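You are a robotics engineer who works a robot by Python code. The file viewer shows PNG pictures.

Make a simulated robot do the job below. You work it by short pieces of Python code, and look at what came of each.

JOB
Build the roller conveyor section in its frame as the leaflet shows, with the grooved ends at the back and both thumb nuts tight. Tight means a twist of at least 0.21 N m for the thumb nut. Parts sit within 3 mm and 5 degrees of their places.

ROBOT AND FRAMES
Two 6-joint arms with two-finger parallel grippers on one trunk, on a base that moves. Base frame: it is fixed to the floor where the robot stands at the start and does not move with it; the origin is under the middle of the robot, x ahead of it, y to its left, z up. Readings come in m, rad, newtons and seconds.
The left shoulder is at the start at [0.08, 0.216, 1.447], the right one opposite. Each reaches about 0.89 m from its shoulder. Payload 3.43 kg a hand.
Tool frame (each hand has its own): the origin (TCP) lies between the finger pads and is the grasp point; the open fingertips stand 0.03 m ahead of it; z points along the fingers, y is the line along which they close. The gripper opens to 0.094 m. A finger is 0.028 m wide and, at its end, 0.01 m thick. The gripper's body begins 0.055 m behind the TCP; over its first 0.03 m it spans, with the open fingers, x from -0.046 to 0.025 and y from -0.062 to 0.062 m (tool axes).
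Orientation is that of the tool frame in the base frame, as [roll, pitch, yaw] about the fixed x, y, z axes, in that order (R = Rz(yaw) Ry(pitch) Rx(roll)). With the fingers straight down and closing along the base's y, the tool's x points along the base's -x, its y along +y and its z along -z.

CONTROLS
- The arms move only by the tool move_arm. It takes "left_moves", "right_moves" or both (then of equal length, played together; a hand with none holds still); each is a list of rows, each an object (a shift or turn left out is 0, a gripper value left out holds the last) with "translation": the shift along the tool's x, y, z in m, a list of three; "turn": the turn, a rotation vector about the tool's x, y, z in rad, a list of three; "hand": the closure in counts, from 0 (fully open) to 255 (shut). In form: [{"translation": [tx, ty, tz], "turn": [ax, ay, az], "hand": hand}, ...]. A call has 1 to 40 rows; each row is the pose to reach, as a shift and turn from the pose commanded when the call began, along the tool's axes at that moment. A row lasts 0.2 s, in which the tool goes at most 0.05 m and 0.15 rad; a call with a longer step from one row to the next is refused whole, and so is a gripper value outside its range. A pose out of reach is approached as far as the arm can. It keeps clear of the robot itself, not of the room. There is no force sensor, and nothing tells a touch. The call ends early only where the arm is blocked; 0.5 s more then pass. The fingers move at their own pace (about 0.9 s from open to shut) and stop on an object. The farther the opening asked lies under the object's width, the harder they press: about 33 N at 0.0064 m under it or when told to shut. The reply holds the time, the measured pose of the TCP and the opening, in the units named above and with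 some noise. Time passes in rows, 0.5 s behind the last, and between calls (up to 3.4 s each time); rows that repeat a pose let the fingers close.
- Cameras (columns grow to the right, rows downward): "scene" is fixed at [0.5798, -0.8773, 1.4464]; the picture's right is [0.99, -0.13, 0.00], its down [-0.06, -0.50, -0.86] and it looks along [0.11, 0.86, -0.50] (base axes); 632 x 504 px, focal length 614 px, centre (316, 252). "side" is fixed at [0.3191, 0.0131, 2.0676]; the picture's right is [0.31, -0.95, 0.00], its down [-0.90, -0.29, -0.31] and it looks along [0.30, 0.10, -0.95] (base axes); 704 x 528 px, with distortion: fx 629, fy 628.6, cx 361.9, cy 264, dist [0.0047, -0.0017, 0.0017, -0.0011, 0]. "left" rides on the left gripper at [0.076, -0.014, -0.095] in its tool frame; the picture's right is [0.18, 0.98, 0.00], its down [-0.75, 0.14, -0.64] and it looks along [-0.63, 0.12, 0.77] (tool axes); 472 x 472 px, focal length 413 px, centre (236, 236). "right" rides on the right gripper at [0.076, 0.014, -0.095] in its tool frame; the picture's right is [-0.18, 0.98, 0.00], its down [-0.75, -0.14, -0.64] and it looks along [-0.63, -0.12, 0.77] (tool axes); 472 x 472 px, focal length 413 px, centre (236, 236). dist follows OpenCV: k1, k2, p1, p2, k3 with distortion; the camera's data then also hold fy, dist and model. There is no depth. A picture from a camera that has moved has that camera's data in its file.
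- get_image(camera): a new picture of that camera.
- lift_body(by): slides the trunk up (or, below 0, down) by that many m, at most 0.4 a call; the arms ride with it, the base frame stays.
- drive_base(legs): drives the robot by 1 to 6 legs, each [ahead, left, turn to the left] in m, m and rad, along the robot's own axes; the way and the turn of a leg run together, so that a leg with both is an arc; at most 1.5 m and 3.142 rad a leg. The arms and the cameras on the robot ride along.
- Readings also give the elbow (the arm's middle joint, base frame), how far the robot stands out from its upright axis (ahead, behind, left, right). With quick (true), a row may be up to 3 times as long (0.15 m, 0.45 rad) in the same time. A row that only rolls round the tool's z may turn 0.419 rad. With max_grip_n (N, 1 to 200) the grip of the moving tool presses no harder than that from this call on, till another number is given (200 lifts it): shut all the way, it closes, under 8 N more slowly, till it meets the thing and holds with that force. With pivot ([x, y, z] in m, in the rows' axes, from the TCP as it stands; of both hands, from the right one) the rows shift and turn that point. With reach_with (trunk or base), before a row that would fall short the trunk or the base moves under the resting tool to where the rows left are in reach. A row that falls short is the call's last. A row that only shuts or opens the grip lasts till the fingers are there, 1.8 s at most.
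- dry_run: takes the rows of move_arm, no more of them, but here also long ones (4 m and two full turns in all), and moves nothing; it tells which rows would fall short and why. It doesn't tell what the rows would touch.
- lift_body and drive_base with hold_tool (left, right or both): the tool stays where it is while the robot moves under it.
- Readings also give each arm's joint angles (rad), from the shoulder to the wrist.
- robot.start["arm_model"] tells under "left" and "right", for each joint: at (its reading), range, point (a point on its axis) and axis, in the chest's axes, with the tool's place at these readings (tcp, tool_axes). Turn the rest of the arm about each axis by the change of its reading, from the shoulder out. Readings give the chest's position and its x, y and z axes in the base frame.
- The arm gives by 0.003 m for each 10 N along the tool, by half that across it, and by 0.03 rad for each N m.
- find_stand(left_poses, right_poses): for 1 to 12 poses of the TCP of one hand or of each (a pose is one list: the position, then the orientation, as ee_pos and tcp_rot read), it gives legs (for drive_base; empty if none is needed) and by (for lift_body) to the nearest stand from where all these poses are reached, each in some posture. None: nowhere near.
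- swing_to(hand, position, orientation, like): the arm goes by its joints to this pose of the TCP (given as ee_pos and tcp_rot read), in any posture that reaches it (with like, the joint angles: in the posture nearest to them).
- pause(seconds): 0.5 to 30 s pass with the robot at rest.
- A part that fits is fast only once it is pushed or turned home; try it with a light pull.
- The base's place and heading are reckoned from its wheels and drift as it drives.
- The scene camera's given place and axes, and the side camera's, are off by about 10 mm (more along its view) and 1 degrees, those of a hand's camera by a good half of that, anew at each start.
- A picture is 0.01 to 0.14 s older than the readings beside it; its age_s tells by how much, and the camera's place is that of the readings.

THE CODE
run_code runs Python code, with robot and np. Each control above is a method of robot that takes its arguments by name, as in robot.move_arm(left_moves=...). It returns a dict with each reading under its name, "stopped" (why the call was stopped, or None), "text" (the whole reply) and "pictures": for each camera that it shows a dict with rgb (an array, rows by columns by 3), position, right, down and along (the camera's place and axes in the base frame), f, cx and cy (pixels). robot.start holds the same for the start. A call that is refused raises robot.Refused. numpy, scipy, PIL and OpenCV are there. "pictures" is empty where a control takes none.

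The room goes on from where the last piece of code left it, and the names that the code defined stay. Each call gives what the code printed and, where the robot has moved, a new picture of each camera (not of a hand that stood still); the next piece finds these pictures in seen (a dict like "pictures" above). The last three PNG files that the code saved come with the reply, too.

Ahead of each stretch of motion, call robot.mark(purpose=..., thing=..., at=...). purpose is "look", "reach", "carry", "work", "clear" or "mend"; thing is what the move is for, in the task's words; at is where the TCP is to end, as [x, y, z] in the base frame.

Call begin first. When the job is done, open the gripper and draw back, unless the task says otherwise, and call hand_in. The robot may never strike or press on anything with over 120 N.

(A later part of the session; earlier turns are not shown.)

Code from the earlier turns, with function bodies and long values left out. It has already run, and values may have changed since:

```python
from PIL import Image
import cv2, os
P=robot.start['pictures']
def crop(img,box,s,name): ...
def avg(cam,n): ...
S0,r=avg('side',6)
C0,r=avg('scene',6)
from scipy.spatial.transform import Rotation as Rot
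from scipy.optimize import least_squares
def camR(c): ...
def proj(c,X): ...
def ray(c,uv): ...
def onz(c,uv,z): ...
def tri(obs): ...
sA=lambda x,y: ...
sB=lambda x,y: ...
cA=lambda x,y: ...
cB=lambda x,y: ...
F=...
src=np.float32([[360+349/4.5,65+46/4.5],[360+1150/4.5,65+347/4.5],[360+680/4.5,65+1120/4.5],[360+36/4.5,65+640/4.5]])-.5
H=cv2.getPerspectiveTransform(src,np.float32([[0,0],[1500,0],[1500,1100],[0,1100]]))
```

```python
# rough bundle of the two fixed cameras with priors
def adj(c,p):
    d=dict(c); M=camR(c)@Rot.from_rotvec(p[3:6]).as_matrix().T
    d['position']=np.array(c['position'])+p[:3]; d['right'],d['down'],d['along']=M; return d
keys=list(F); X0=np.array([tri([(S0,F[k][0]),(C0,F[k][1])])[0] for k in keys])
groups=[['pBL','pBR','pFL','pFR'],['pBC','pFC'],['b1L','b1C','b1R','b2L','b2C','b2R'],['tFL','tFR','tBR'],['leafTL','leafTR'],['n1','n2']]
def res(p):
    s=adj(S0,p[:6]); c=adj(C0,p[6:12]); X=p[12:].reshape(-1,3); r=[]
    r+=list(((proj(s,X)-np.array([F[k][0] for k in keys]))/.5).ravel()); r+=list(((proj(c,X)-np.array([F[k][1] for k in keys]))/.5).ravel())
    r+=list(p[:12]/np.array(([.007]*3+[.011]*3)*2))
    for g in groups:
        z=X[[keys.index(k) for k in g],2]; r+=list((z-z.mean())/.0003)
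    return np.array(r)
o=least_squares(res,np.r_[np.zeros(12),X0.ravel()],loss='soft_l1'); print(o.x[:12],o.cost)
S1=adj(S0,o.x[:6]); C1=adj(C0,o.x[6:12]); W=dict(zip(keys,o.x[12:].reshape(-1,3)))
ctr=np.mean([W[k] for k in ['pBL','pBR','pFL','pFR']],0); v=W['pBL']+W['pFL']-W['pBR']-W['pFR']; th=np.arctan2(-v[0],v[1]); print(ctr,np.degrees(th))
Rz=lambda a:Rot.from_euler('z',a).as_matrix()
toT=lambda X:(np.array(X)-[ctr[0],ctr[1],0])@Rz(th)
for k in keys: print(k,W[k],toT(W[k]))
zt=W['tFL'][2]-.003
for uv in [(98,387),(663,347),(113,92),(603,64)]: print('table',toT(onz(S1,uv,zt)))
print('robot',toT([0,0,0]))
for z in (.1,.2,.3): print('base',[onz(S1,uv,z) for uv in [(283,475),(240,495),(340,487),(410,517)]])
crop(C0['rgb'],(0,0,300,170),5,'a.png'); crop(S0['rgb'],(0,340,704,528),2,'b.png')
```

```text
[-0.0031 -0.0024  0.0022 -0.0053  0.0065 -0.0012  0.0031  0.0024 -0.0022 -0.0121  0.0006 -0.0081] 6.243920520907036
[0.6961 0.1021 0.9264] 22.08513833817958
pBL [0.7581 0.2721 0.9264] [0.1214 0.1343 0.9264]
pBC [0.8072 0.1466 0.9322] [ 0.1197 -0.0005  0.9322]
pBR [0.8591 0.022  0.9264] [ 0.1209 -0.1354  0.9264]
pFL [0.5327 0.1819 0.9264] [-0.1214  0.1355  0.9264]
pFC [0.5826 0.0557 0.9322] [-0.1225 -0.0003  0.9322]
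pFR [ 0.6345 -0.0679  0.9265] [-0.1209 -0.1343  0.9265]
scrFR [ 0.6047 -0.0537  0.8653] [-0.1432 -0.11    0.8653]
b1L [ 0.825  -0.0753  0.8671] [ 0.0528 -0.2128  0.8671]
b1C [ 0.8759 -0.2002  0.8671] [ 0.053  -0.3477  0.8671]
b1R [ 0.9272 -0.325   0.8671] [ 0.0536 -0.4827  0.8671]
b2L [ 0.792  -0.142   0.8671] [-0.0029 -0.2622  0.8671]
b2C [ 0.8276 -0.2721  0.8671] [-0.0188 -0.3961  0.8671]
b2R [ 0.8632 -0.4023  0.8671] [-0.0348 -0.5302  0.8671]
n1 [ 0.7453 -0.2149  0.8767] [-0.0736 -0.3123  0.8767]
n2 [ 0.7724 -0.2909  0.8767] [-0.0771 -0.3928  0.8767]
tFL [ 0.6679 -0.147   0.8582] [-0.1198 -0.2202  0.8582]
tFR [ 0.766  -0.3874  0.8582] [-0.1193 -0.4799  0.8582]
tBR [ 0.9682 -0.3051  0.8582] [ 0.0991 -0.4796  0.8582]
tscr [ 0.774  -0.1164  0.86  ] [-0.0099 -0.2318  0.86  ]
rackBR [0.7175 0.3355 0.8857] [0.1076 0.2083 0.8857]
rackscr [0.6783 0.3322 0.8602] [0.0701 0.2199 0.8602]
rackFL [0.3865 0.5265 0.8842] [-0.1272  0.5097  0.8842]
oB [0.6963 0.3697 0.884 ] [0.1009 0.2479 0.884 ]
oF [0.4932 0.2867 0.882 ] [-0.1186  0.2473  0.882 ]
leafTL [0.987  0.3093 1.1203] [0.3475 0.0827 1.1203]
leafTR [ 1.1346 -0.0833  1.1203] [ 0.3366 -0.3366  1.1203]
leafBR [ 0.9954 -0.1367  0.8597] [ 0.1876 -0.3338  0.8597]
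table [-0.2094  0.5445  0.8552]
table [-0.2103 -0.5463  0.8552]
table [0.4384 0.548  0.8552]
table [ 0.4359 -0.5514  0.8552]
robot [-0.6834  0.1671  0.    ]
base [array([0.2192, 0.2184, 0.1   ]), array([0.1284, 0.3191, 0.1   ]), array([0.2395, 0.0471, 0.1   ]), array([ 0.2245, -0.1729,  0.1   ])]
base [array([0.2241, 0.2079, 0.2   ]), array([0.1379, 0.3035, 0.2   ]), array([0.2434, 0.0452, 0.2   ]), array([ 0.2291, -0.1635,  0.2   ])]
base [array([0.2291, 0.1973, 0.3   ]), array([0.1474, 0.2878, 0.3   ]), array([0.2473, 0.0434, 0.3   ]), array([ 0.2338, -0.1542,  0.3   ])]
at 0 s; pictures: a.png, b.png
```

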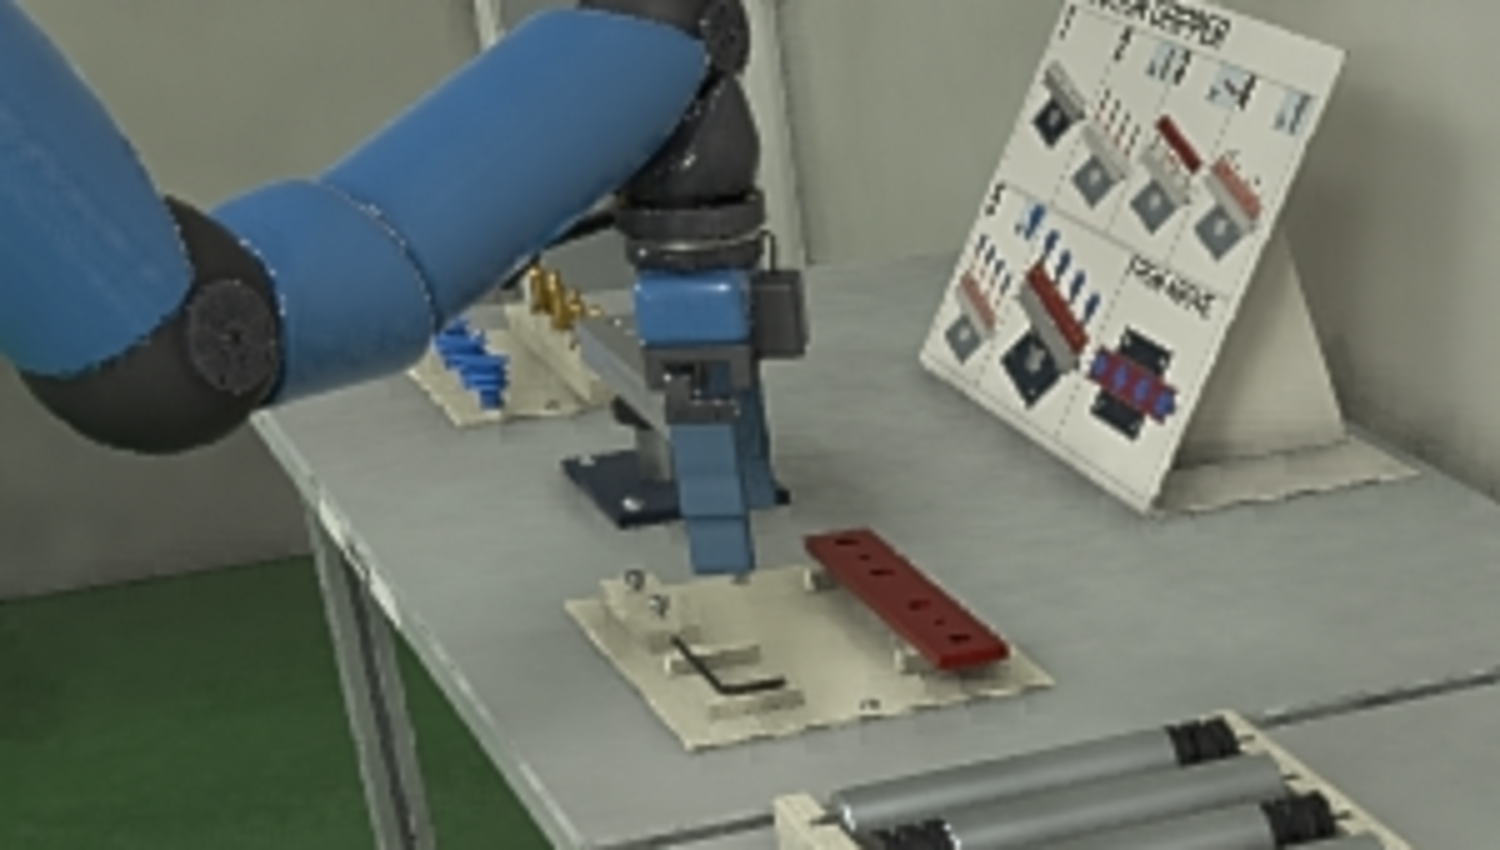

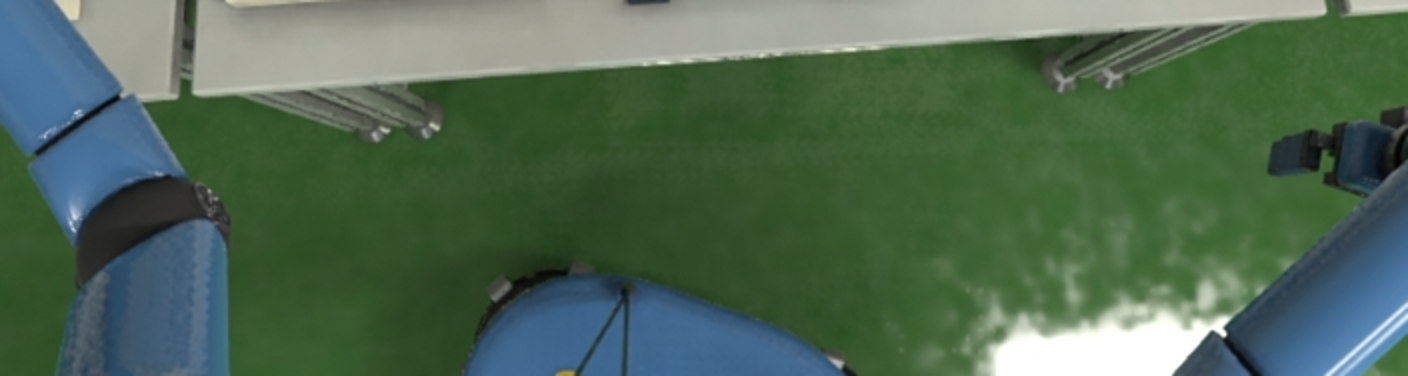

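```python
AM=robot.start['arm_model']
def fk(h,q):
    m=AM[h]; R=np.eye(3); t=np.zeros(3)
    for i in range(7):
        if i==2: continue
        a=np.array(m['axis'][i]); a/=np.linalg.norm(a); p=np.array(m['point'][i]); Ri=Rot.from_rotvec(a*(q[i]-m['at'][i])).as_matrix()
        t=t+R@(p-Ri@p); R=R@Ri
    return R@np.array(m['tcp'])+t, R@np.array(m['tool_axes']).T
idx=[0,1,3,4,5,6]
def ik(h,p,R,q0=None):
    q0=np.array(AM[h]['at'] if q0 is None else q0,float)
    def r(x):
        q=np.zeros(7); q[idx]=x; pp,RR=fk(h,q); return np.r_[pp-p,0.3*Rot.from_matrix(RR@R.T).as_rotvec()]
    o=least_squares(r,q0[idx]); q=np.zeros(7); q[idx]=o.x; return q,np.linalg.norm(o.fun)
Rdown=lambda yaw:Rz(yaw)@np.diag([-1.,1,-1])
tests=[('left',-.01,.248,.885,0),('left',-.01,.47,.885,0),('left',-.01,.30,.885,np.pi),('left',-.01,.41,1.0,0),('left',-.01,.25,1.0,0),('left',0,-.11,.92,0),('left',0,.11,1.0,0),('left',0,.11,.92,0),
('right',.06,-.39,.885,np.pi/2),('right',-.02,-.39,.885,np.pi/2),('right',.12,0,.94,np.pi/2),('right',.12,0,1.0,np.pi/2),('right',-.12,0,1.0,0),('right',-.12,0,.94,0),('right',-.075,-.31,.89,0),('right',-.075,-.31,1.0,0)]
for sx,sy,sz in [(-.52,.03,1.446),(-.52,.0,1.446),(-.50,0.0,1.446),(-.52,0.0,1.40),(-.50,0.0,1.42)]:
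    print('stand',sx,sy,sz)
    for h,x,y,z,yaw in tests:
        q,e=ik(h,np.array([x-sx,y-sy,z-sz]),Rdown(yaw)); print('  ',h,x,y,z,round(yaw,2),np.round(q,2),round(e,4))
```

```text
stand -0.52 0.03 1.446
   left -0.01 0.248 0.885 0 [ 0.01  0.21  0.    1.45  0.   -1.66 -0.01] 0.0
   left -0.01 0.47 0.885 0 [ 0.48  0.38  0.    1.21 -0.   -1.58 -0.48] 0.0
   left -0.01 0.3 0.885 3.14 [ 0.13  0.22  0.    1.44  0.   -1.65 -3.27] 0.0
   left -0.01 0.41 1.0 0 [ 0.37  0.33  0.    1.64 -0.   -1.97 -0.37] 0.0
   left -0.01 0.25 1.0 0 [ 0.01  0.25  0.    1.75  0.   -2.01 -0.01] 0.0
   left 0 -0.11 0.92 0 [-0.68  0.66  0.    0.85  0.   -1.51  0.68] 0.0
   left 0 0.11 1.0 0 [-0.3   0.33  0.    1.64  0.   -1.97  0.3 ] 0.0
   left 0 0.11 0.92 0 [-0.3   0.3   0.    1.44  0.   -1.73  0.3 ] 0.0
   right 0.06 -0.39 0.885 1.57 [ 0.39  0.58  0.    0.88 -0.   -1.46 -1.96] 0.0
   right -0.02 -0.39 0.885 1.57 [ 0.45  0.32  0.    1.3  -0.   -1.61 -2.02] 0.0
   right 0.12 0 0.94 1.57 [-0.32  0.76  0.    0.72 -0.   -1.48 -1.25] 0.0
   right 0.12 0 1.0 1.57 [-0.32  0.74  0.    0.96 -0.   -1.7  -1.25] 0.0
   right -0.12 0 1.0 0 [-0.53  0.1   0.    1.96 -0.   -2.06  0.53] 0.0
   right -0.12 0 0.94 0 [-0.53  0.05  0.    1.82 -0.   -1.87  0.53] 0.0
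   right -0.075 -0.31 0.89 0 [ 0.33  0.08  0.    1.63 -0.   -1.71 -0.33] 0.0
   right -0.075 -0.31 1.0 0 [ 0.33  0.14  0.    1.91 -0.   -2.05 -0.33] 0.0
stand -0.52 0.0 1.446
   left -0.01 0.248 0.885 0 [ 0.08  0.21  0.    1.45  0.   -1.66 -0.08] 0.0
   left -0.01 0.47 0.885 0 [ 0.53  0.42  0.    1.13 -0.   -1.56 -0.53] 0.0
   left -0.01 0.3 0.885 3.14 [ 0.19  0.23  0.    1.42  0.   -1.65 -3.34] 0.0
   left -0.01 0.41 1.0 0 [ 0.42  0.36  0.    1.59 -0.   -1.95 -0.42] 0.0
   left -0.01 0.25 1.0 0 [ 0.08  0.26  0.    1.75  0.   -2.   -0.08] 0.0
   left 0 -0.11 0.92 0 [-0.64  0.58  0.    0.98  0.   -1.56  0.64] 0.0
   left 0 0.11 1.0 0 [-0.24  0.31  0.    1.67  0.   -1.98  0.24] 0.0
   left 0 0.11 0.92 0 [-0.24  0.27  0.    1.47  0.   -1.74  0.24] 0.0
   right 0.06 -0.39 0.885 1.57 [ 0.34  0.53  0.    0.95 -0.   -1.49 -1.91] 0.0
   right -0.02 -0.39 0.885 1.57 [ 0.39  0.28  0.    1.35 -0.   -1.63 -1.96] 0.0
   right 0.12 0 0.94 1.57 [-0.37  0.83  0.    0.6  -0.   -1.42 -1.2 ] 0.0
   right 0.12 0 1.0 1.57 [-0.37  0.78  0.    0.88 -0.   -1.66 -1.2 ] 0.0
   right -0.12 0 1.0 0 [-0.59  0.14  0.    1.91 -0.   -2.05  0.59] 0.0
   right -0.12 0 0.94 0 [-0.59  0.1   0.    1.77 -0.   -1.86  0.59] 0.0
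   right -0.075 -0.31 0.89 0 [ 0.25  0.06  0.    1.66 -0.   -1.71 -0.25] 0.0
   right -0.075 -0.31 1.0 0 [ 0.25  0.12  0.    1.94 -0.   -2.05 -0.25] 0.0
stand -0.5 0.0 1.446
   left -0.01 0.248 0.885 0 [ 0.08  0.15  0.    1.52  0.   -1.68 -0.08] 0.0
   left -0.01 0.47 0.885 0 [ 0.56  0.37  0.    1.22 -0.   -1.59 -0.56] 0.0
   left -0.01 0.3 0.885 3.14 [ 0.2   0.17  0.    1.5   0.   -1.67 -3.34] 0.0
   left -0.01 0.41 1.0 0 [ 0.44  0.32  0.    1.66 -0.   -1.98 -0.44] 0.0
   left -0.01 0.25 1.0 0 [ 0.08  0.21  0.    1.82  0.   -2.02 -0.08] 0.0
   left 0 -0.11 0.92 0 [-0.66  0.52  0.    1.08  0.   -1.61  0.66] 0.0
   left 0 0.11 1.0 0 [-0.25  0.26  0.    1.74  0.   -2.    0.25] 0.0
   left 0 0.11 0.92 0 [-0.25  0.22  0.    1.55  0.   -1.76  0.25] 0.0
   right 0.06 -0.39 0.885 1.57 [ 0.35  0.46  0.    1.07 -0.   -1.53 -1.92] 0.0
   right -0.02 -0.39 0.885 1.57 [ 0.41  0.23  0.    1.43 -0.   -1.65 -1.98] 0.0
   right 0.12 0 0.94 1.57 [-0.38  0.72  0.    0.8  -0.   -1.52 -1.19] 0.0
   right 0.12 0 1.0 1.57 [-0.38  0.7   0.    1.02 -0.   -1.72 -1.19] 0.0
   right -0.12 0 1.0 0 [-0.62  0.1   0.    1.96 -0.   -2.06  0.62] 0.0
   right -0.12 0 0.94 0 [-0.62  0.05  0.    1.82 -0.   -1.87  0.62] 0.0
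   right -0.075 -0.31 0.89 0 [ 0.27  0.    0.    1.72 -0.   -1.72 -0.27] 0.0
   right -0.075 -0.31 1.0 0 [ 0.27  0.07  0.    2.   -0.   -2.06 -0.27] 0.0
stand -0.52 0.0 1.4
   left -0.01 0.248 0.885 0 [ 0.08  0.22  0.    1.58  0.   -1.8  -0.08] 0.0
   left -0.01 0.47 0.885 0 [ 0.53  0.42  0.    1.29 -0.   -1.71 -0.53] 0.0
   left -0.01 0.3 0.885 3.14 [ 0.19  0.24  0.    1.56  0.   -1.79 -3.34] 0.0
   left -0.01 0.41 1.0 0 [ 0.42  0.41  0.    1.68 -0.   -2.08 -0.42] 0.0
   left -0.01 0.25 1.0 0 [ 0.08  0.3   0.    1.83  0.   -2.14 -0.08] 0.0
   left 0 -0.11 0.92 0 [-0.64  0.57  0.    1.14  0.   -1.71  0.64] 0.0
   left 0 0.11 1.0 0 [-0.24  0.36  0.    1.75  0.   -2.11  0.24] 0.0
   left 0 0.11 0.92 0 [-0.24  0.29  0.    1.59  0.   -1.88  0.24] 0.0
   right 0.06 -0.39 0.885 1.57 [ 0.34  0.51  0.    1.13 -0.   -1.65 -1.91] 0.0
   right -0.02 -0.39 0.885 1.57 [ 0.39  0.28  0.    1.49 -0.   -1.77 -1.96] 0.0
   right 0.12 0 0.94 1.57 [-0.37  0.78  0.    0.83 -0.   -1.61 -1.2 ] 0.0
   right 0.12 0 1.0 1.57 [-0.37  0.79  0.    1.01 -0.   -1.8  -1.2 ] 0.0
   right -0.12 0 1.0 0 [-0.59  0.19  0.    1.99 -0.   -2.19  0.59] 0.0
   right -0.12 0 0.94 0 [-0.59  0.13  0.    1.88 -0.   -2.    0.59] 0.0
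   right -0.075 -0.31 0.89 0 [ 0.25  0.07  0.    1.79 -0.   -1.86 -0.25] 0.0
   right -0.075 -0.31 1.0 0 [ 0.25  0.17  0.    2.02 -0.   -2.2  -0.25] 0.0
stand -0.5 0.0 1.42
   left -0.01 0.248 0.885 0 [ 0.08  0.16  0.    1.6   0.   -1.76 -0.08] 0.0
   left -0.01 0.47 0.885 0 [ 0.56  0.36  0.    1.31 -0.   -1.67 -0.56] 0.0
   left -0.01 0.3 0.885 3.14 [ 0.2   0.18  0.    1.57  0.   -1.75 -3.34] 0.0
   left -0.01 0.41 1.0 0 [ 0.44  0.34  0.    1.71 -0.   -2.05 -0.44] 0.0
   left -0.01 0.25 1.0 0 [ 0.08  0.23  0.    1.87  0.   -2.1  -0.08] 0.0
   left 0 -0.11 0.92 0 [-0.66  0.52  0.    1.17  0.   -1.69  0.66] 0.0
   left 0 0.11 1.0 0 [-0.25  0.29  0.    1.79  0.   -2.08  0.25] 0.0
   left 0 0.11 0.92 0 [-0.25  0.23  0.    1.62  0.   -1.84  0.25] 0.0
   right 0.06 -0.39 0.885 1.57 [ 0.35  0.45  0.    1.17 -0.   -1.62 -1.92] 0.0
   right -0.02 -0.39 0.885 1.57 [ 0.41  0.23  0.    1.51 -0.   -1.73 -1.98] 0.0
   right 0.12 0 0.94 1.57 [-0.38  0.7   0.    0.91 -0.   -1.61 -1.19] 0.0
   right 0.12 0 1.0 1.57 [-0.38  0.71  0.    1.09 -0.   -1.8  -1.19] 0.0
   right -0.12 0 1.0 0 [-0.62  0.13  0.    2.01 -0.   -2.14  0.62] 0.0
   right -0.12 0 0.94 0 [-0.62  0.07  0.    1.89 -0.   -1.95  0.62] 0.0
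   right -0.075 -0.31 0.89 0 [ 0.27  0.01  0.    1.79 -0.   -1.8  -0.27] 0.0
   right -0.075 -0.31 1.0 0 [ 0.27  0.1   0.    2.05 -0.   -2.15 -0.27] 0.0
at 0 s; pictures: none, as the robot has not moved
```

```python
fromT=lambda X:Rz(th)@np.array(X,float)+[ctr[0],ctr[1],0]
g=fromT([-.50,.01,0]); d=g[:2]-np.array([0.002,-0.002])
al=(Rz(-th/2)[:2,:2]@d)/(np.sin(th/2)/(th/2)); print(g,al,th)
robot.mark(purpose='reach',thing='orange roller (stand square at the bench)',at=[float(x) for x in g+Rz(th)@np.array([.363,.644,.998])])
r=robot.drive_base(legs=[[float(al[0]),float(al[1]),float(th)]]); print(r['text'])
```

```text
[ 0.229  -0.0767  0.    ] [ 0.2098 -0.1175] 0.3854583797596625
time_s: 2.7
left_ee_pos: [0.3193, 0.6586, 0.9974]
left_tcp_rot: [3.14, -0.001, -2.754]
left_finger_gap: 0.0943
left_joint angles: [0.988, 0.48, 0.0, 1.398, 0.0, -1.878, -0.988]
left_elbow: [0.2609, 0.348, 1.1438]
right_ee_pos: [0.893, -0.31, 1.0006]
right_tcp_rot: [-3.141, 0.0, -2.753]
right_finger_gap: 0.094
right_joint angles: [0.511, 0.48, 0.0, 1.403, 0.0, -1.883, -0.511]
right_elbow: [0.5805, -0.2707, 1.1467]
trunk travel left (down, up): [-0.778, 0.062]
robot x, y, heading: [0.2314, -0.0765, 0.383]
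stands out: [0.579, 0.35, 0.707, 0.529]
chest position: [0.2272, -0.0733, 1.4463]
chest axes: [[0.9259, 0.3777, 0.0007], [-0.3777, 0.9259, -0.0004], [-0.0008, 0.0001, 1.0]]
at 3 s; pictures: scene, right, left, side
```

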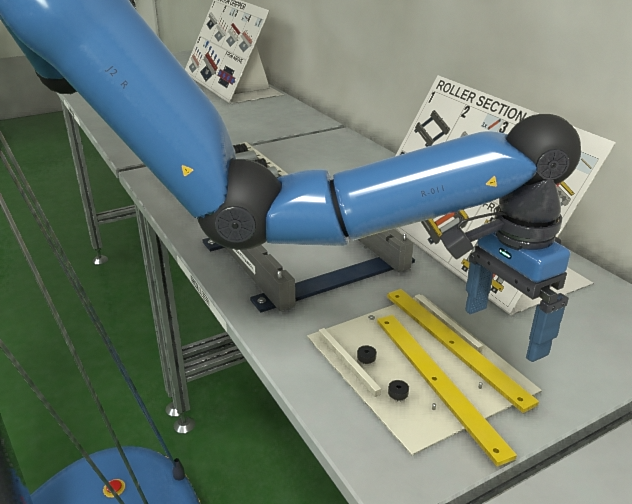

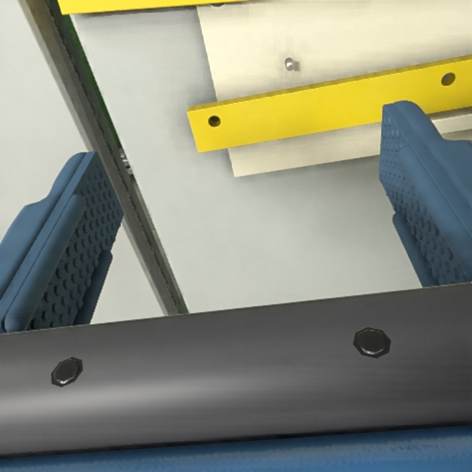

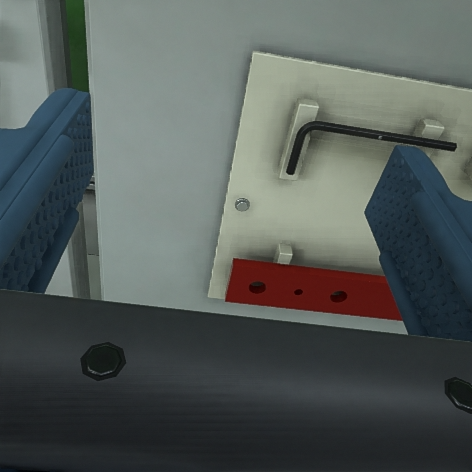

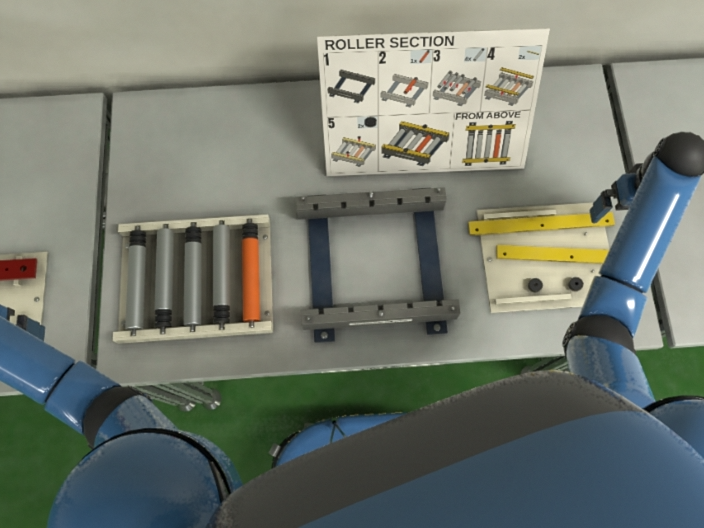

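```python
last=r
r2=robot.get_image(camera='left'); print(r2.keys())
A=[]
for i in range(12):
    c=robot.get_image(camera='left')['pictures']['left']; A.append(np.r_[c['position'],c['right'],c['along']])
A=np.array(A); print(A); print(A.std(0))
def pose(r,h): return np.array(r[h+'_ee_pos']),Rot.from_euler('xyz',r[h+'_tcp_rot']).as_matrix()
for h in ('left','right'):
    p,R=pose(robot.start,h); c=P[h]; print(h,R.T@(c['position']-p),'\n',camR(c)@R)
    p,R=pose(last,h); c=seen[h]; print(h,R.T@(c['position']-p),'\n',camR(c)@R)
print(open('now.json').read()[:600])
```

```text
dict_keys(['stopped', 'text', 'taken', 'pictures'])
[[ 0.2555  0.6171  1.0932 -0.5409  0.8411 -0.0013  0.5415  0.3471 -0.7657]
 [ 0.2555  0.6171  1.0932 -0.5409  0.8411 -0.0013  0.5415  0.3471 -0.7657]
 [ 0.2555  0.6171  1.0932 -0.5409  0.8411 -0.0013  0.5415  0.3471 -0.7657]
 [ 0.2555  0.6171  1.0932 -0.5409  0.8411 -0.0013  0.5415  0.3471 -0.7657]
 [ 0.2555  0.6171  1.0932 -0.5409  0.8411 -0.0013  0.5415  0.3471 -0.7657]
 [ 0.2555  0.6171  1.0932 -0.5409  0.8411 -0.0013  0.5415  0.3471 -0.7657]
 [ 0.2555  0.6171  1.0932 -0.5409  0.8411 -0.0013  0.5415  0.3471 -0.7657]
 [ 0.2555  0.6171  1.0932 -0.5409  0.8411 -0.0013  0.5415  0.3471 -0.7657]
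 [ 0.2555  0.6171  1.0932 -0.5409  0.8411 -0.0013  0.5415  0.3471 -0.7657]
 [ 0.2555  0.6171  1.0932 -0.5409  0.8411 -0.0013  0.5415  0.3471 -0.7657]
 [ 0.2555  0.6171  1.0932 -0.5409  0.8411 -0.0013  0.5415  0.3471 -0.7657]
 [ 0.2555  0.6171  1.0932 -0.5409  0.8411 -0.0013  0.5415  0.3471 -0.7657]]
[0. 0. 0. 0. 0. 0. 0. 0. 0.]
left [ 0.076  -0.0126 -0.0947] 
 [[ 0.1824  0.9832 -0.001 ]
 [-0.7531  0.139  -0.6431]
 [-0.6321  0.1181  0.7658]]
left [ 0.0748 -0.0142 -0.0957] 
 [[ 0.1829  0.9831  0.003 ]
 [-0.752   0.1418 -0.6437]
 [-0.6333  0.1154  0.7652]]
right [ 0.0756  0.0137 -0.0934] 
 [[-0.1821  0.9833  0.0003]
 [-0.7533 -0.1393 -0.6428]
 [-0.632  -0.1173  0.766 ]]
right [ 0.0746  0.0149 -0.0938] 
 [[-0.1861  0.9825 -0.001 ]
 [-0.7534 -0.1434 -0.6418]
 [-0.6307 -0.1187  0.7669]]
{"scene": "pics/015_scene", "right": "pics/015_right", "left": "pics/015_left", "side": "pics/015_side"}
at 3 s; pictures: none, as the robot has not moved
```

```python
for h in ('left','right'):
    c=seen[h]; c2=robot.get_image(camera=h)['pictures'][h]
    print(h,c['position'],c2['position'],c['right'],c2['right'],c['along'],c2['along'])
    for rr,cc in ((robot.start,P[h]),(last,c)):
        p,R=fk(h,rr[h+'_joint angles']); Ca=np.array(rr['chest axes']).T
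        pw=Ca@p+rr['chest position']; Rw=Ca@R
        print('   fk',pw,Rw.T@(cc['position']-pw),(camR(cc)@Rw).ravel())
L0,_=avg('left',6); R0,_=avg('right',6)
crop(L0['rgb'],(0,0,472,472),3,'a.png'); crop(R0['rgb'],(0,0,472,472),3,'b.png')
C2,_=avg('scene',6); crop(C2['rgb'],(430,180,600,380),6,'c.png')
```

```text
left [0.2555 0.6171 1.0932] [0.2555 0.6171 1.0932] [-0.5409  0.8411 -0.0013] [-0.5409  0.8411 -0.0013] [ 0.5415  0.3471 -0.7657] [ 0.5415  0.3471 -0.7657]
   fk [0.3629 0.6455 0.9981] [ 0.0756 -0.0142 -0.0945] [ 0.183   0.9831 -0.0017 -0.7536  0.1392 -0.6424 -0.6313  0.1188  0.7664]
   fk [0.3199 0.6607 0.998 ] [ 0.076  -0.0161 -0.0953] [ 0.1831  0.9831  0.0008 -0.7532  0.1408 -0.6426 -0.6318  0.1171  0.7662]
right [ 0.8183 -0.3244  1.0944] [ 0.8183 -0.3244  1.0944] [-0.2001  0.9798  0.0004] [-0.2001  0.9798  0.0004] [ 0.6288  0.1287 -0.7669] [ 0.6288  0.1287 -0.7669]
   fk [ 0.5281 -0.4661  0.9989] [ 0.0755  0.0134 -0.0947] [-0.1827  0.9832  0.0012 -0.7539 -0.1394 -0.6421 -0.6311 -0.1182  0.7666]
   fk [ 0.8927 -0.3062  1.0001] [ 0.0757  0.0112 -0.0944] [-0.1849  0.9827 -0.0005 -0.7542 -0.1423 -0.6411 -0.6301 -0.1182  0.7675]
at 3 s; pictures: a.png, b.png, c.png
```

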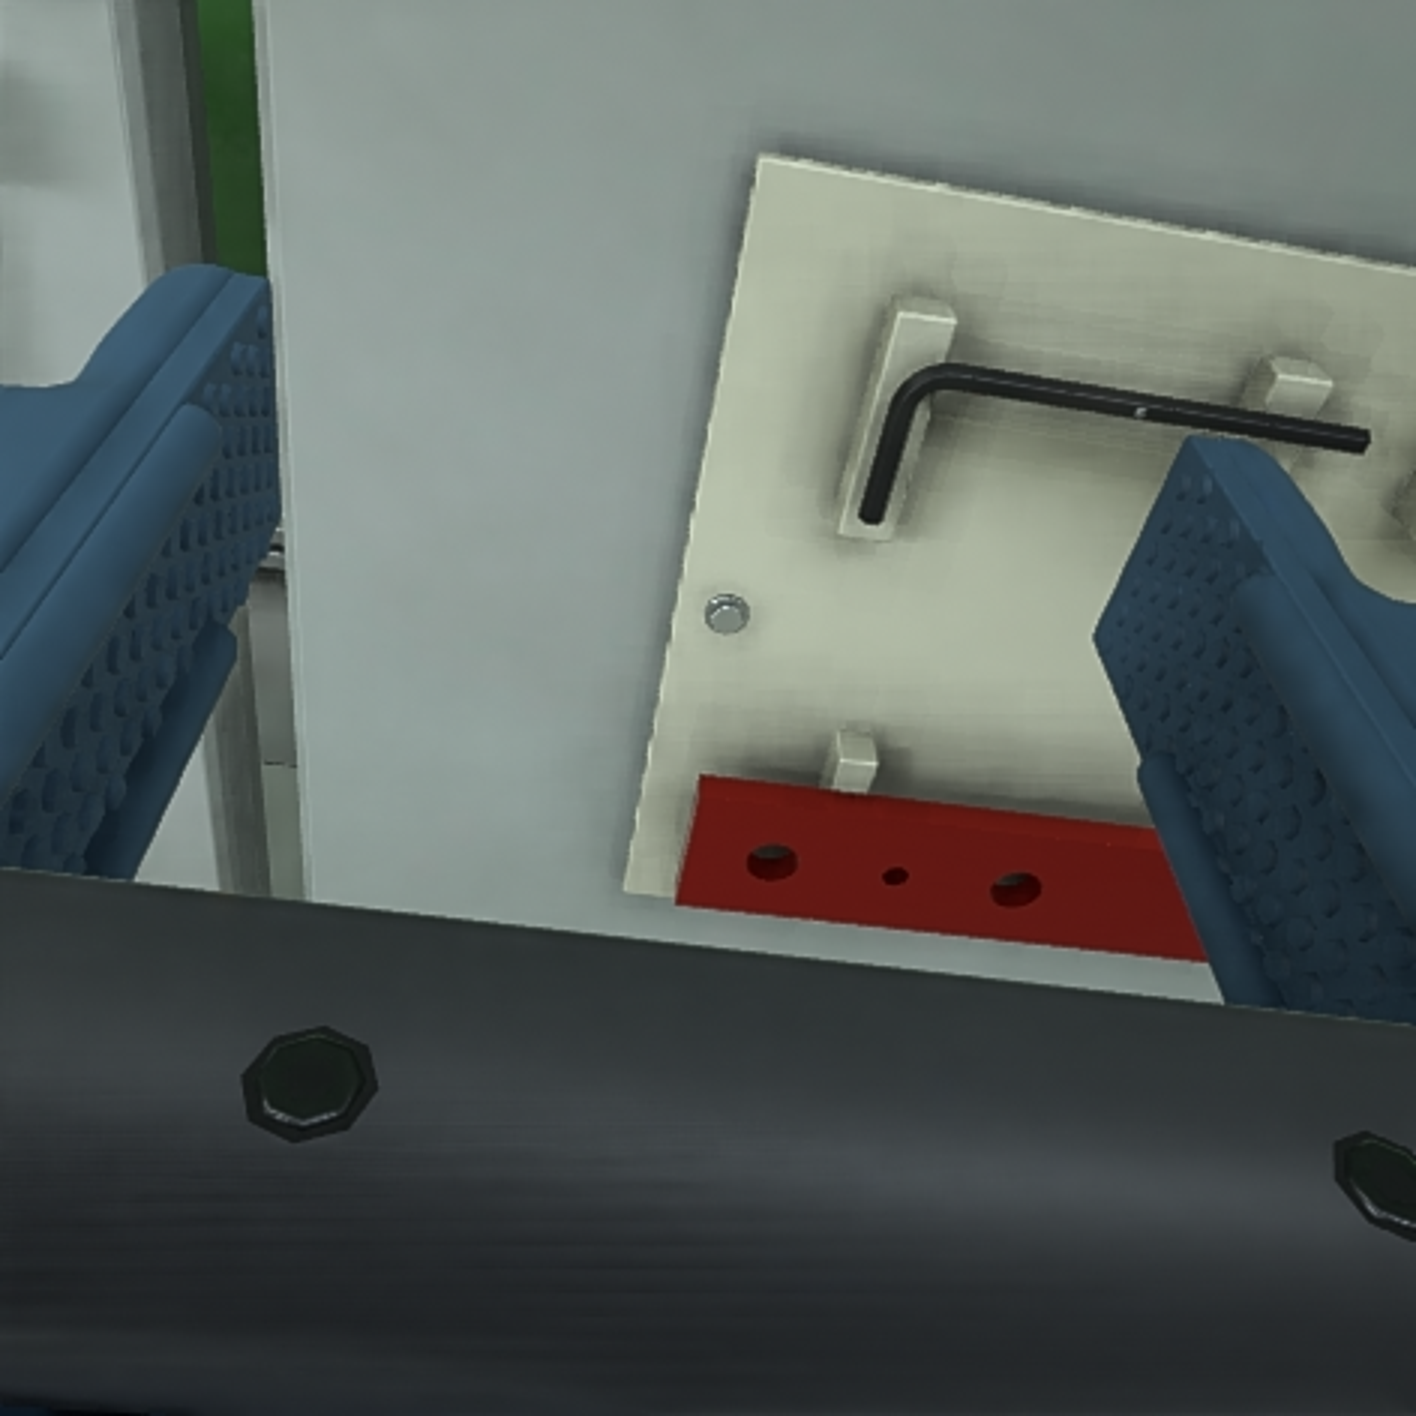

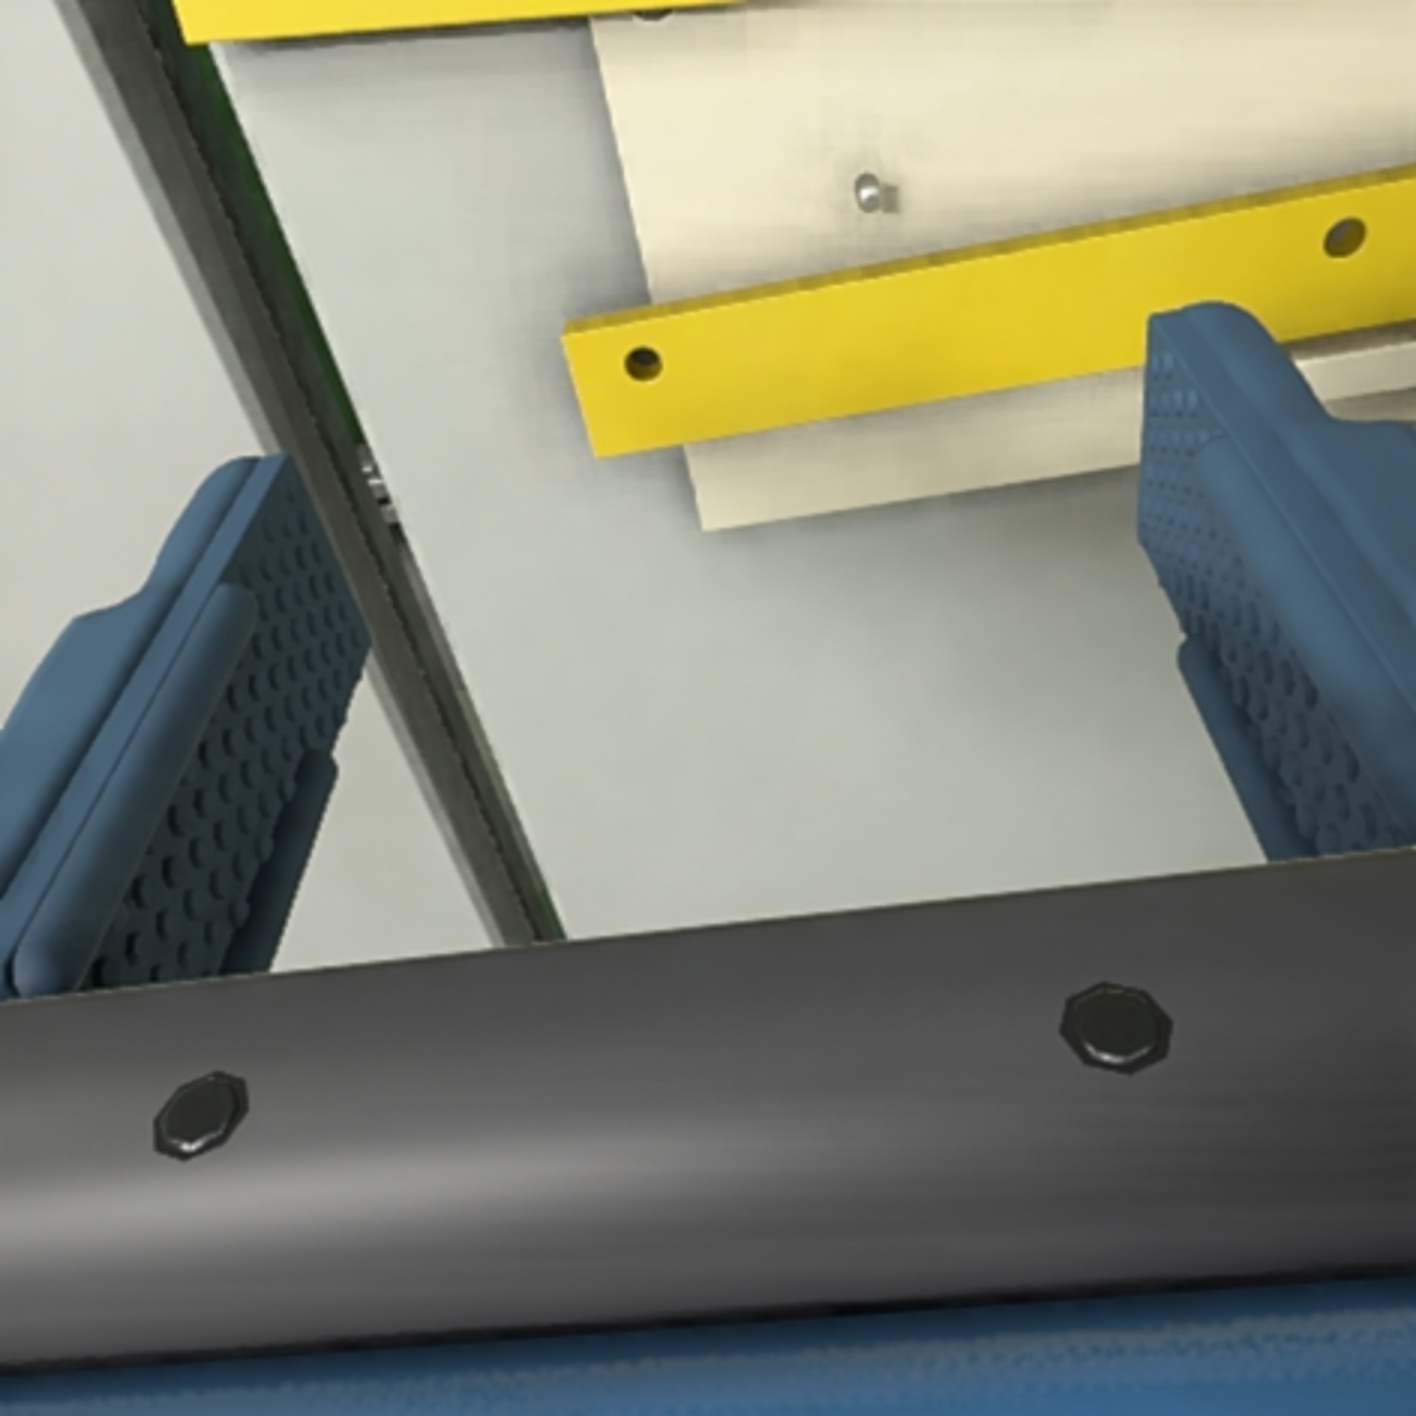

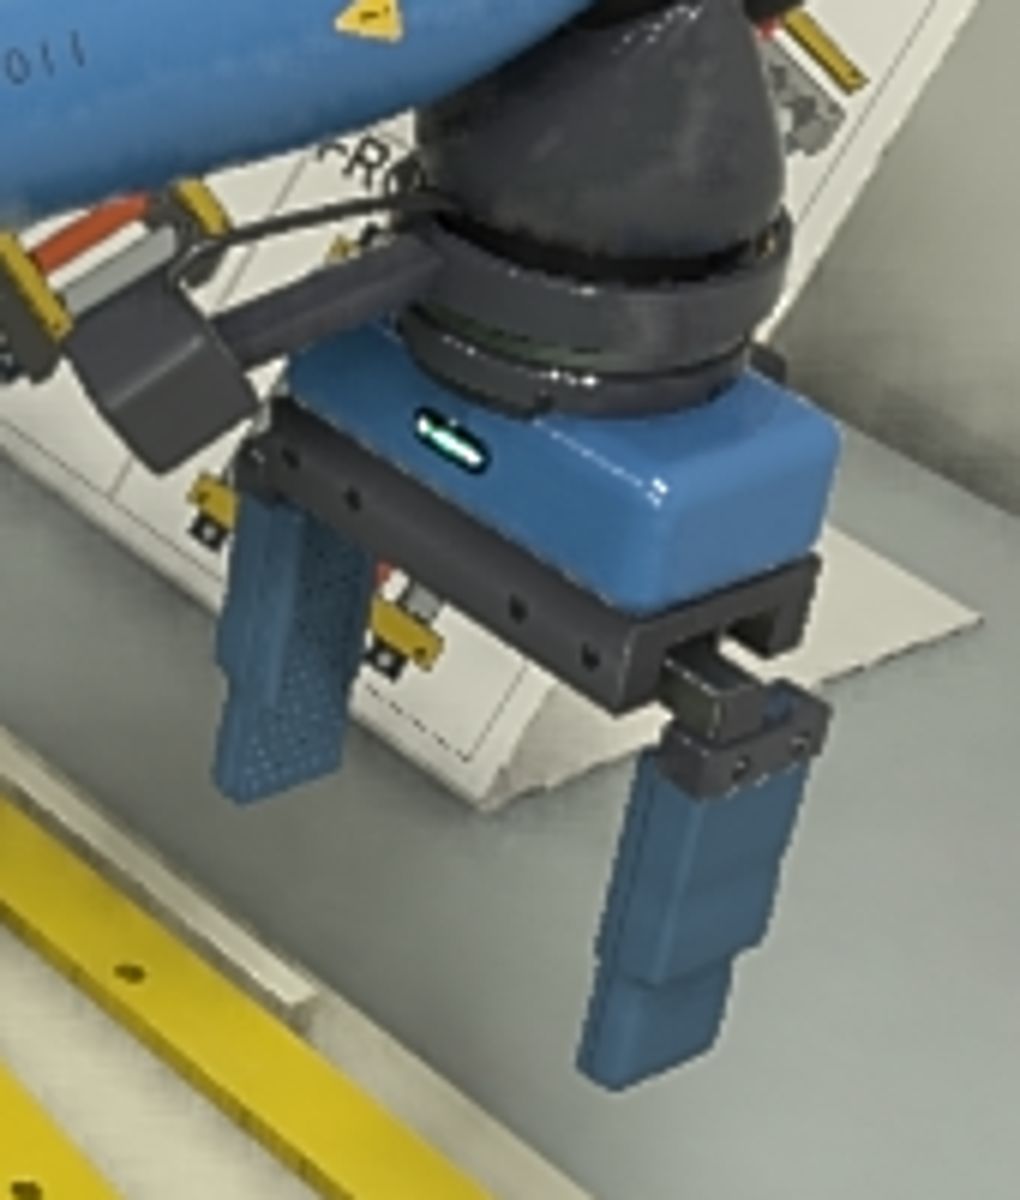

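```python
az=np.radians(10.55); t40=np.radians(40)
def mount(h):
    s=1 if h=='left' else -1
    right=np.array([s*np.sin(az),np.cos(az),0]); along=np.array([-np.sin(t40)*np.cos(az),s*np.sin(t40)*np.sin(az),np.cos(t40)])
    return np.array([.0757,-s*.0141,-.0947]),np.array([right,np.cross(along,right),along])
O=np.array([ctr[0],ctr[1],0.]); RT=Rz(th)
def camT(c):
    d=dict(c); d['position']=RT.T@(np.array(c['position'])-O); M=camR(c)@RT; d['right'],d['down'],d['along']=M; return d
def toolof(c,h):   # c in T
    t,M=mount(h); R=camR(c).T@M; return c['position']-R@t,R
def now(h):
    return toolof(camT(robot.get_image(camera=h)['pictures'][h]),h)
def yawof(R): return np.arctan2(-R[0,1],R[1,1])
def show(h):
    p,R=now(h); y=yawof(R); print(h,'T pos',p,'yaw %.4f'%y,'tilt',Rot.from_matrix(R@Rdown(y).T).as_rotvec()[:2]); return p,R
SN={}
def snap(name,cam,n=4):
    d,_=avg(cam,n); d=camT(d); d['cam']=cam; SN[name]=d; return d
def plan(p0,R0,wps,y0=None,v=.042,w=.14,rad=.03,vend=.35,hand=None):
    # wps: (x,y,z,yaw) in T; returns rows
    if y0 is None: y0=yawof(R0)
    else: y0=y0+(yawof(R0)-y0+np.pi)%(2*np.pi)-np.pi
    E=Rot.from_matrix(R0@Rdown(y0).T).as_rotvec()
    Wp=[np.r_[p0,y0]]+[np.array(a,float) for a in wps]; pts=[Wp[0]]
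    for i in range(1,len(Wp)-1):
        a,b,c=Wp[i-1:i+2]; la=np.linalg.norm((b-a)[:3]); lc=np.linalg.norm((c-b)[:3])
        A=b+(a-b)*min(.5,rad/max(la,1e-6)); C=b+(c-b)*min(.5,rad/max(lc,1e-6))
        pts+=[(1-t)**2*A+2*t*(1-t)*b+t*t*C for t in np.linspace(0,1,15)]
    pts.append(Wp[-1]); pts=np.array(pts); d=np.diff(pts,axis=0)
    s=np.r_[0,np.cumsum(np.maximum(np.linalg.norm(d[:,:3],axis=1)/v,np.abs(d[:,3])/w)+1e-9)]
    for n in range(2,60):
        sp=np.ones(n); sp[0]=.5
        if n>3: sp[-2]=min(1,vend*2)
        sp[-1]=vend
        if sp.sum()>=s[-1]: break
    u=np.cumsum(sp)/sp.sum(); rows=[]; prev=np.zeros(3)
    for k,uu in enumerate(u):
        q=np.array([np.interp(uu*s[-1],s,pts[:,j]) for j in range(4)])
        R=Rot.from_rotvec(E*(1-uu)).as_matrix()@Rdown(q[3]); rv=Rot.from_matrix(R0.T@R).as_rotvec()
        nr=np.linalg.norm(rv)
        if nr>1e-6:
            alt=rv*(nr-2*np.pi)/nr
            if np.linalg.norm(alt-prev)<np.linalg.norm(rv-prev): rv=alt
        prev=rv; row={'translation':[float(x) for x in R0.T@(q[:3]-p0)],'turn':[float(x) for x in rv]}
        if hand is not None:
            for f,hv in (hand if isinstance(hand,list) else [(0,hand)]):
                if uu>=f: row['hand']=int(hv)
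        rows.append(row)
    return rows
def mv(h,rows,**k):
    global last
    last=robot.move_arm(**{h+'_moves':rows},**k)
    print('rows',len(rows),'t',last['time_s'],'stopped',last['stopped'],'gap',last[h+'_finger_gap'],'ee',toT(last[h+'_ee_pos']),'q',last[h+'_joint angles'],'chest z',last['chest position'][2]); return last
def go(h,wps,y0=None,kw={},**k):
    p,R=now(h); mv(h,plan(p,R,wps,y0=y0,**k),**kw); return show(h)
def mark(pu,thing,pT): robot.mark(purpose=pu,thing=thing,at=[round(float(x),4) for x in fromT(pT[:3])])
cnt=lambda gap:int(round(255*(1-gap/.0942)))
snap('L0','left'); snap('R0','right'); S0T=camT(S0); C0T=camT(C0)
p,R=show('left'); show('right')
rows=plan(p,R,[(-.115,.37,.985,0),(-.01,.248,.98,0)]); print(robot.dry_run(left_moves=rows)['text'])
mark('reach','orange roller',(-.01,.248,.897))
go('left',[(-.115,.37,.985,0)])
d=snap('L1','left'); crop(d['rgb'],(0,0,472,340),3.2,'a.png')
```

```text
left T pos [-0.1389  0.657   0.9985] yaw 0.0019 tilt [-0.0011 -0.0008]
right T pos [ 0.0285 -0.4552  0.9996] yaw 0.0000 tilt [0.0007 0.0011]
every row is in reach
rows 9 t 5.0 stopped None gap 0.0943 ee [-0.1149  0.3699  0.9828] q [0.436, -0.01, 0.0, 2.026, 0.0, -2.011, -0.436] chest z 1.4459
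left T pos [-0.1145  0.3707  0.9824] yaw 0.0041 tilt [ 0.0021 -0.0051]
at 5 s; pictures: scene, left, side, a.png
```

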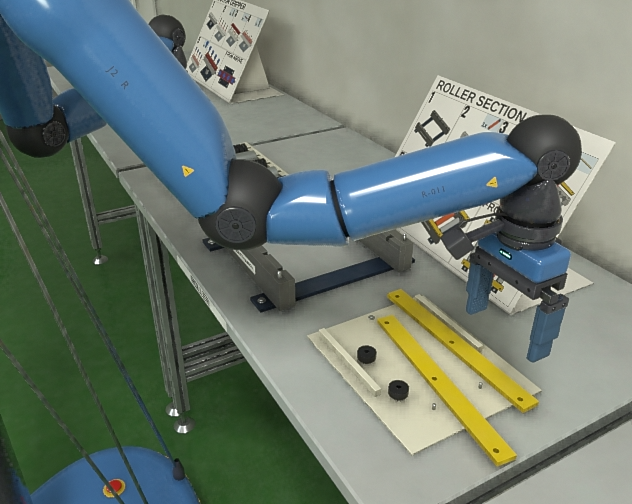

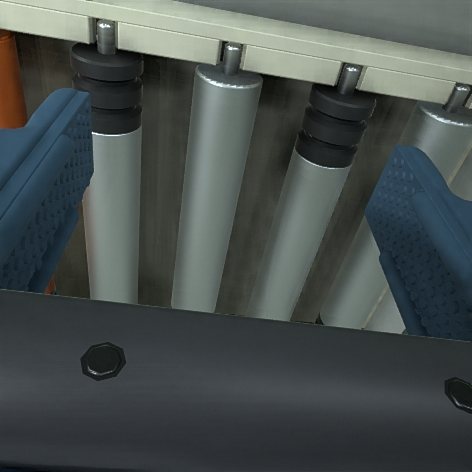

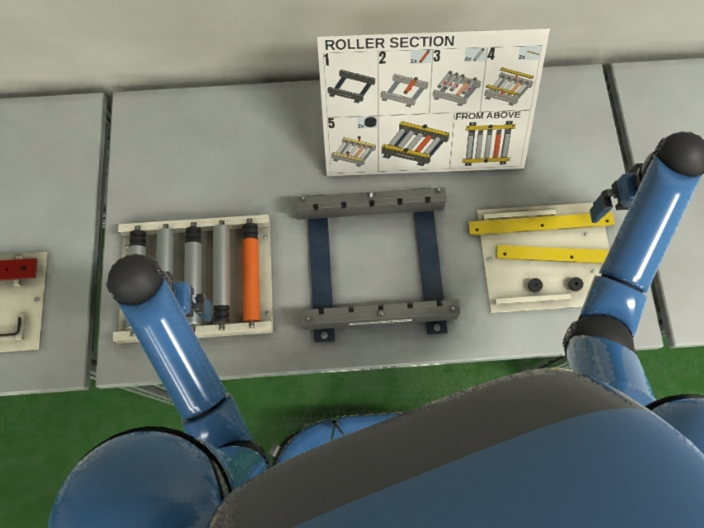

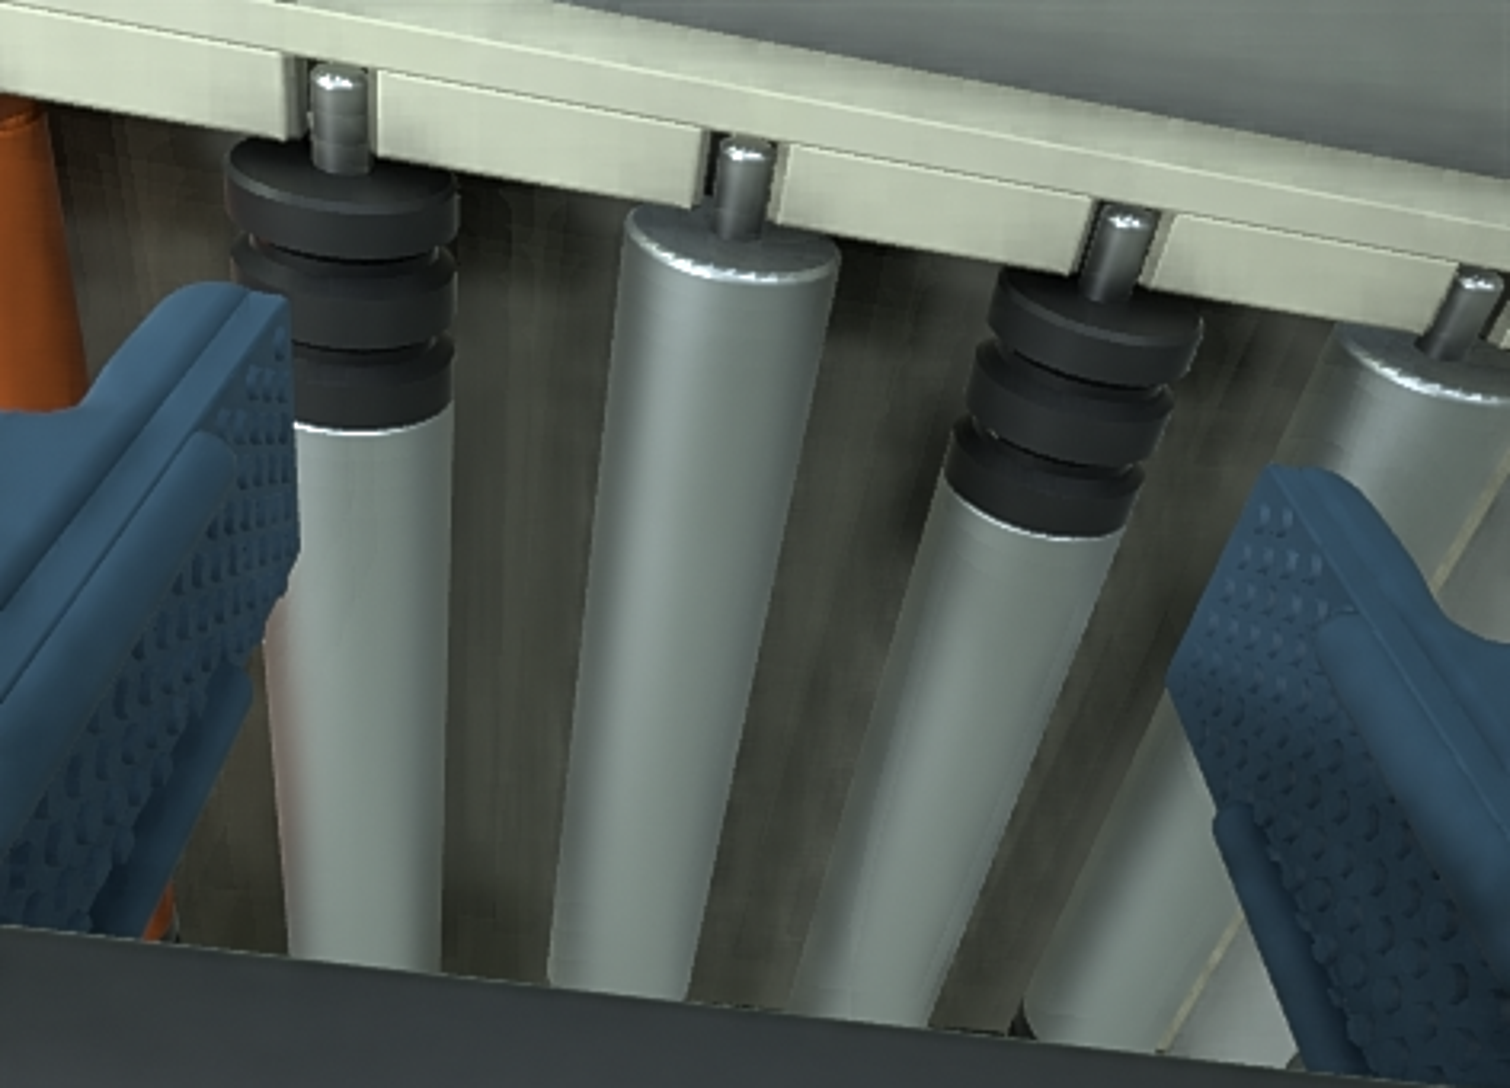

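```python
CMD={'left':(np.array([-.115,.37,.985]),Rdown(0)),'right':now('right')}
def go(h,wps,y0=None,kw={},**k):
    p,R=CMD[h]; rows=plan(p,R,wps,y0=y0,**k); mv(h,rows,**kw)
    CMD[h]=(np.array(wps[-1][:3],float),Rdown(wps[-1][3])); pa,Ra=show(h)
    print('  actual-cmd mm',np.round((pa-CMD[h][0])*1e3,2),'rot mrad',np.round(Rot.from_matrix(Ra@CMD[h][1].T).as_rotvec()*1e3,1)); return pa,Ra
go('left',[(-.01,.248,.98,0)],hand=cnt(.048))
d=snap('L2','left'); crop(d['rgb'],(0,0,472,340),3.2,'a.png')
```

```text
rows 6 t 6.8 stopped None gap 0.0477 ee [-0.0096  0.25    0.9774] q [0.051, 0.188, 0.0, 1.768, -0.002, -1.957, -0.049] chest z 1.4459
left T pos [-0.0088  0.2476  0.9768] yaw 0.0054 tilt [0.0023 0.0011]
  actual-cmd mm [ 1.22 -0.36 -3.15] rot mrad [2.3 1.1 5.4]
at 7 s; pictures: scene, left, side, a.png
```

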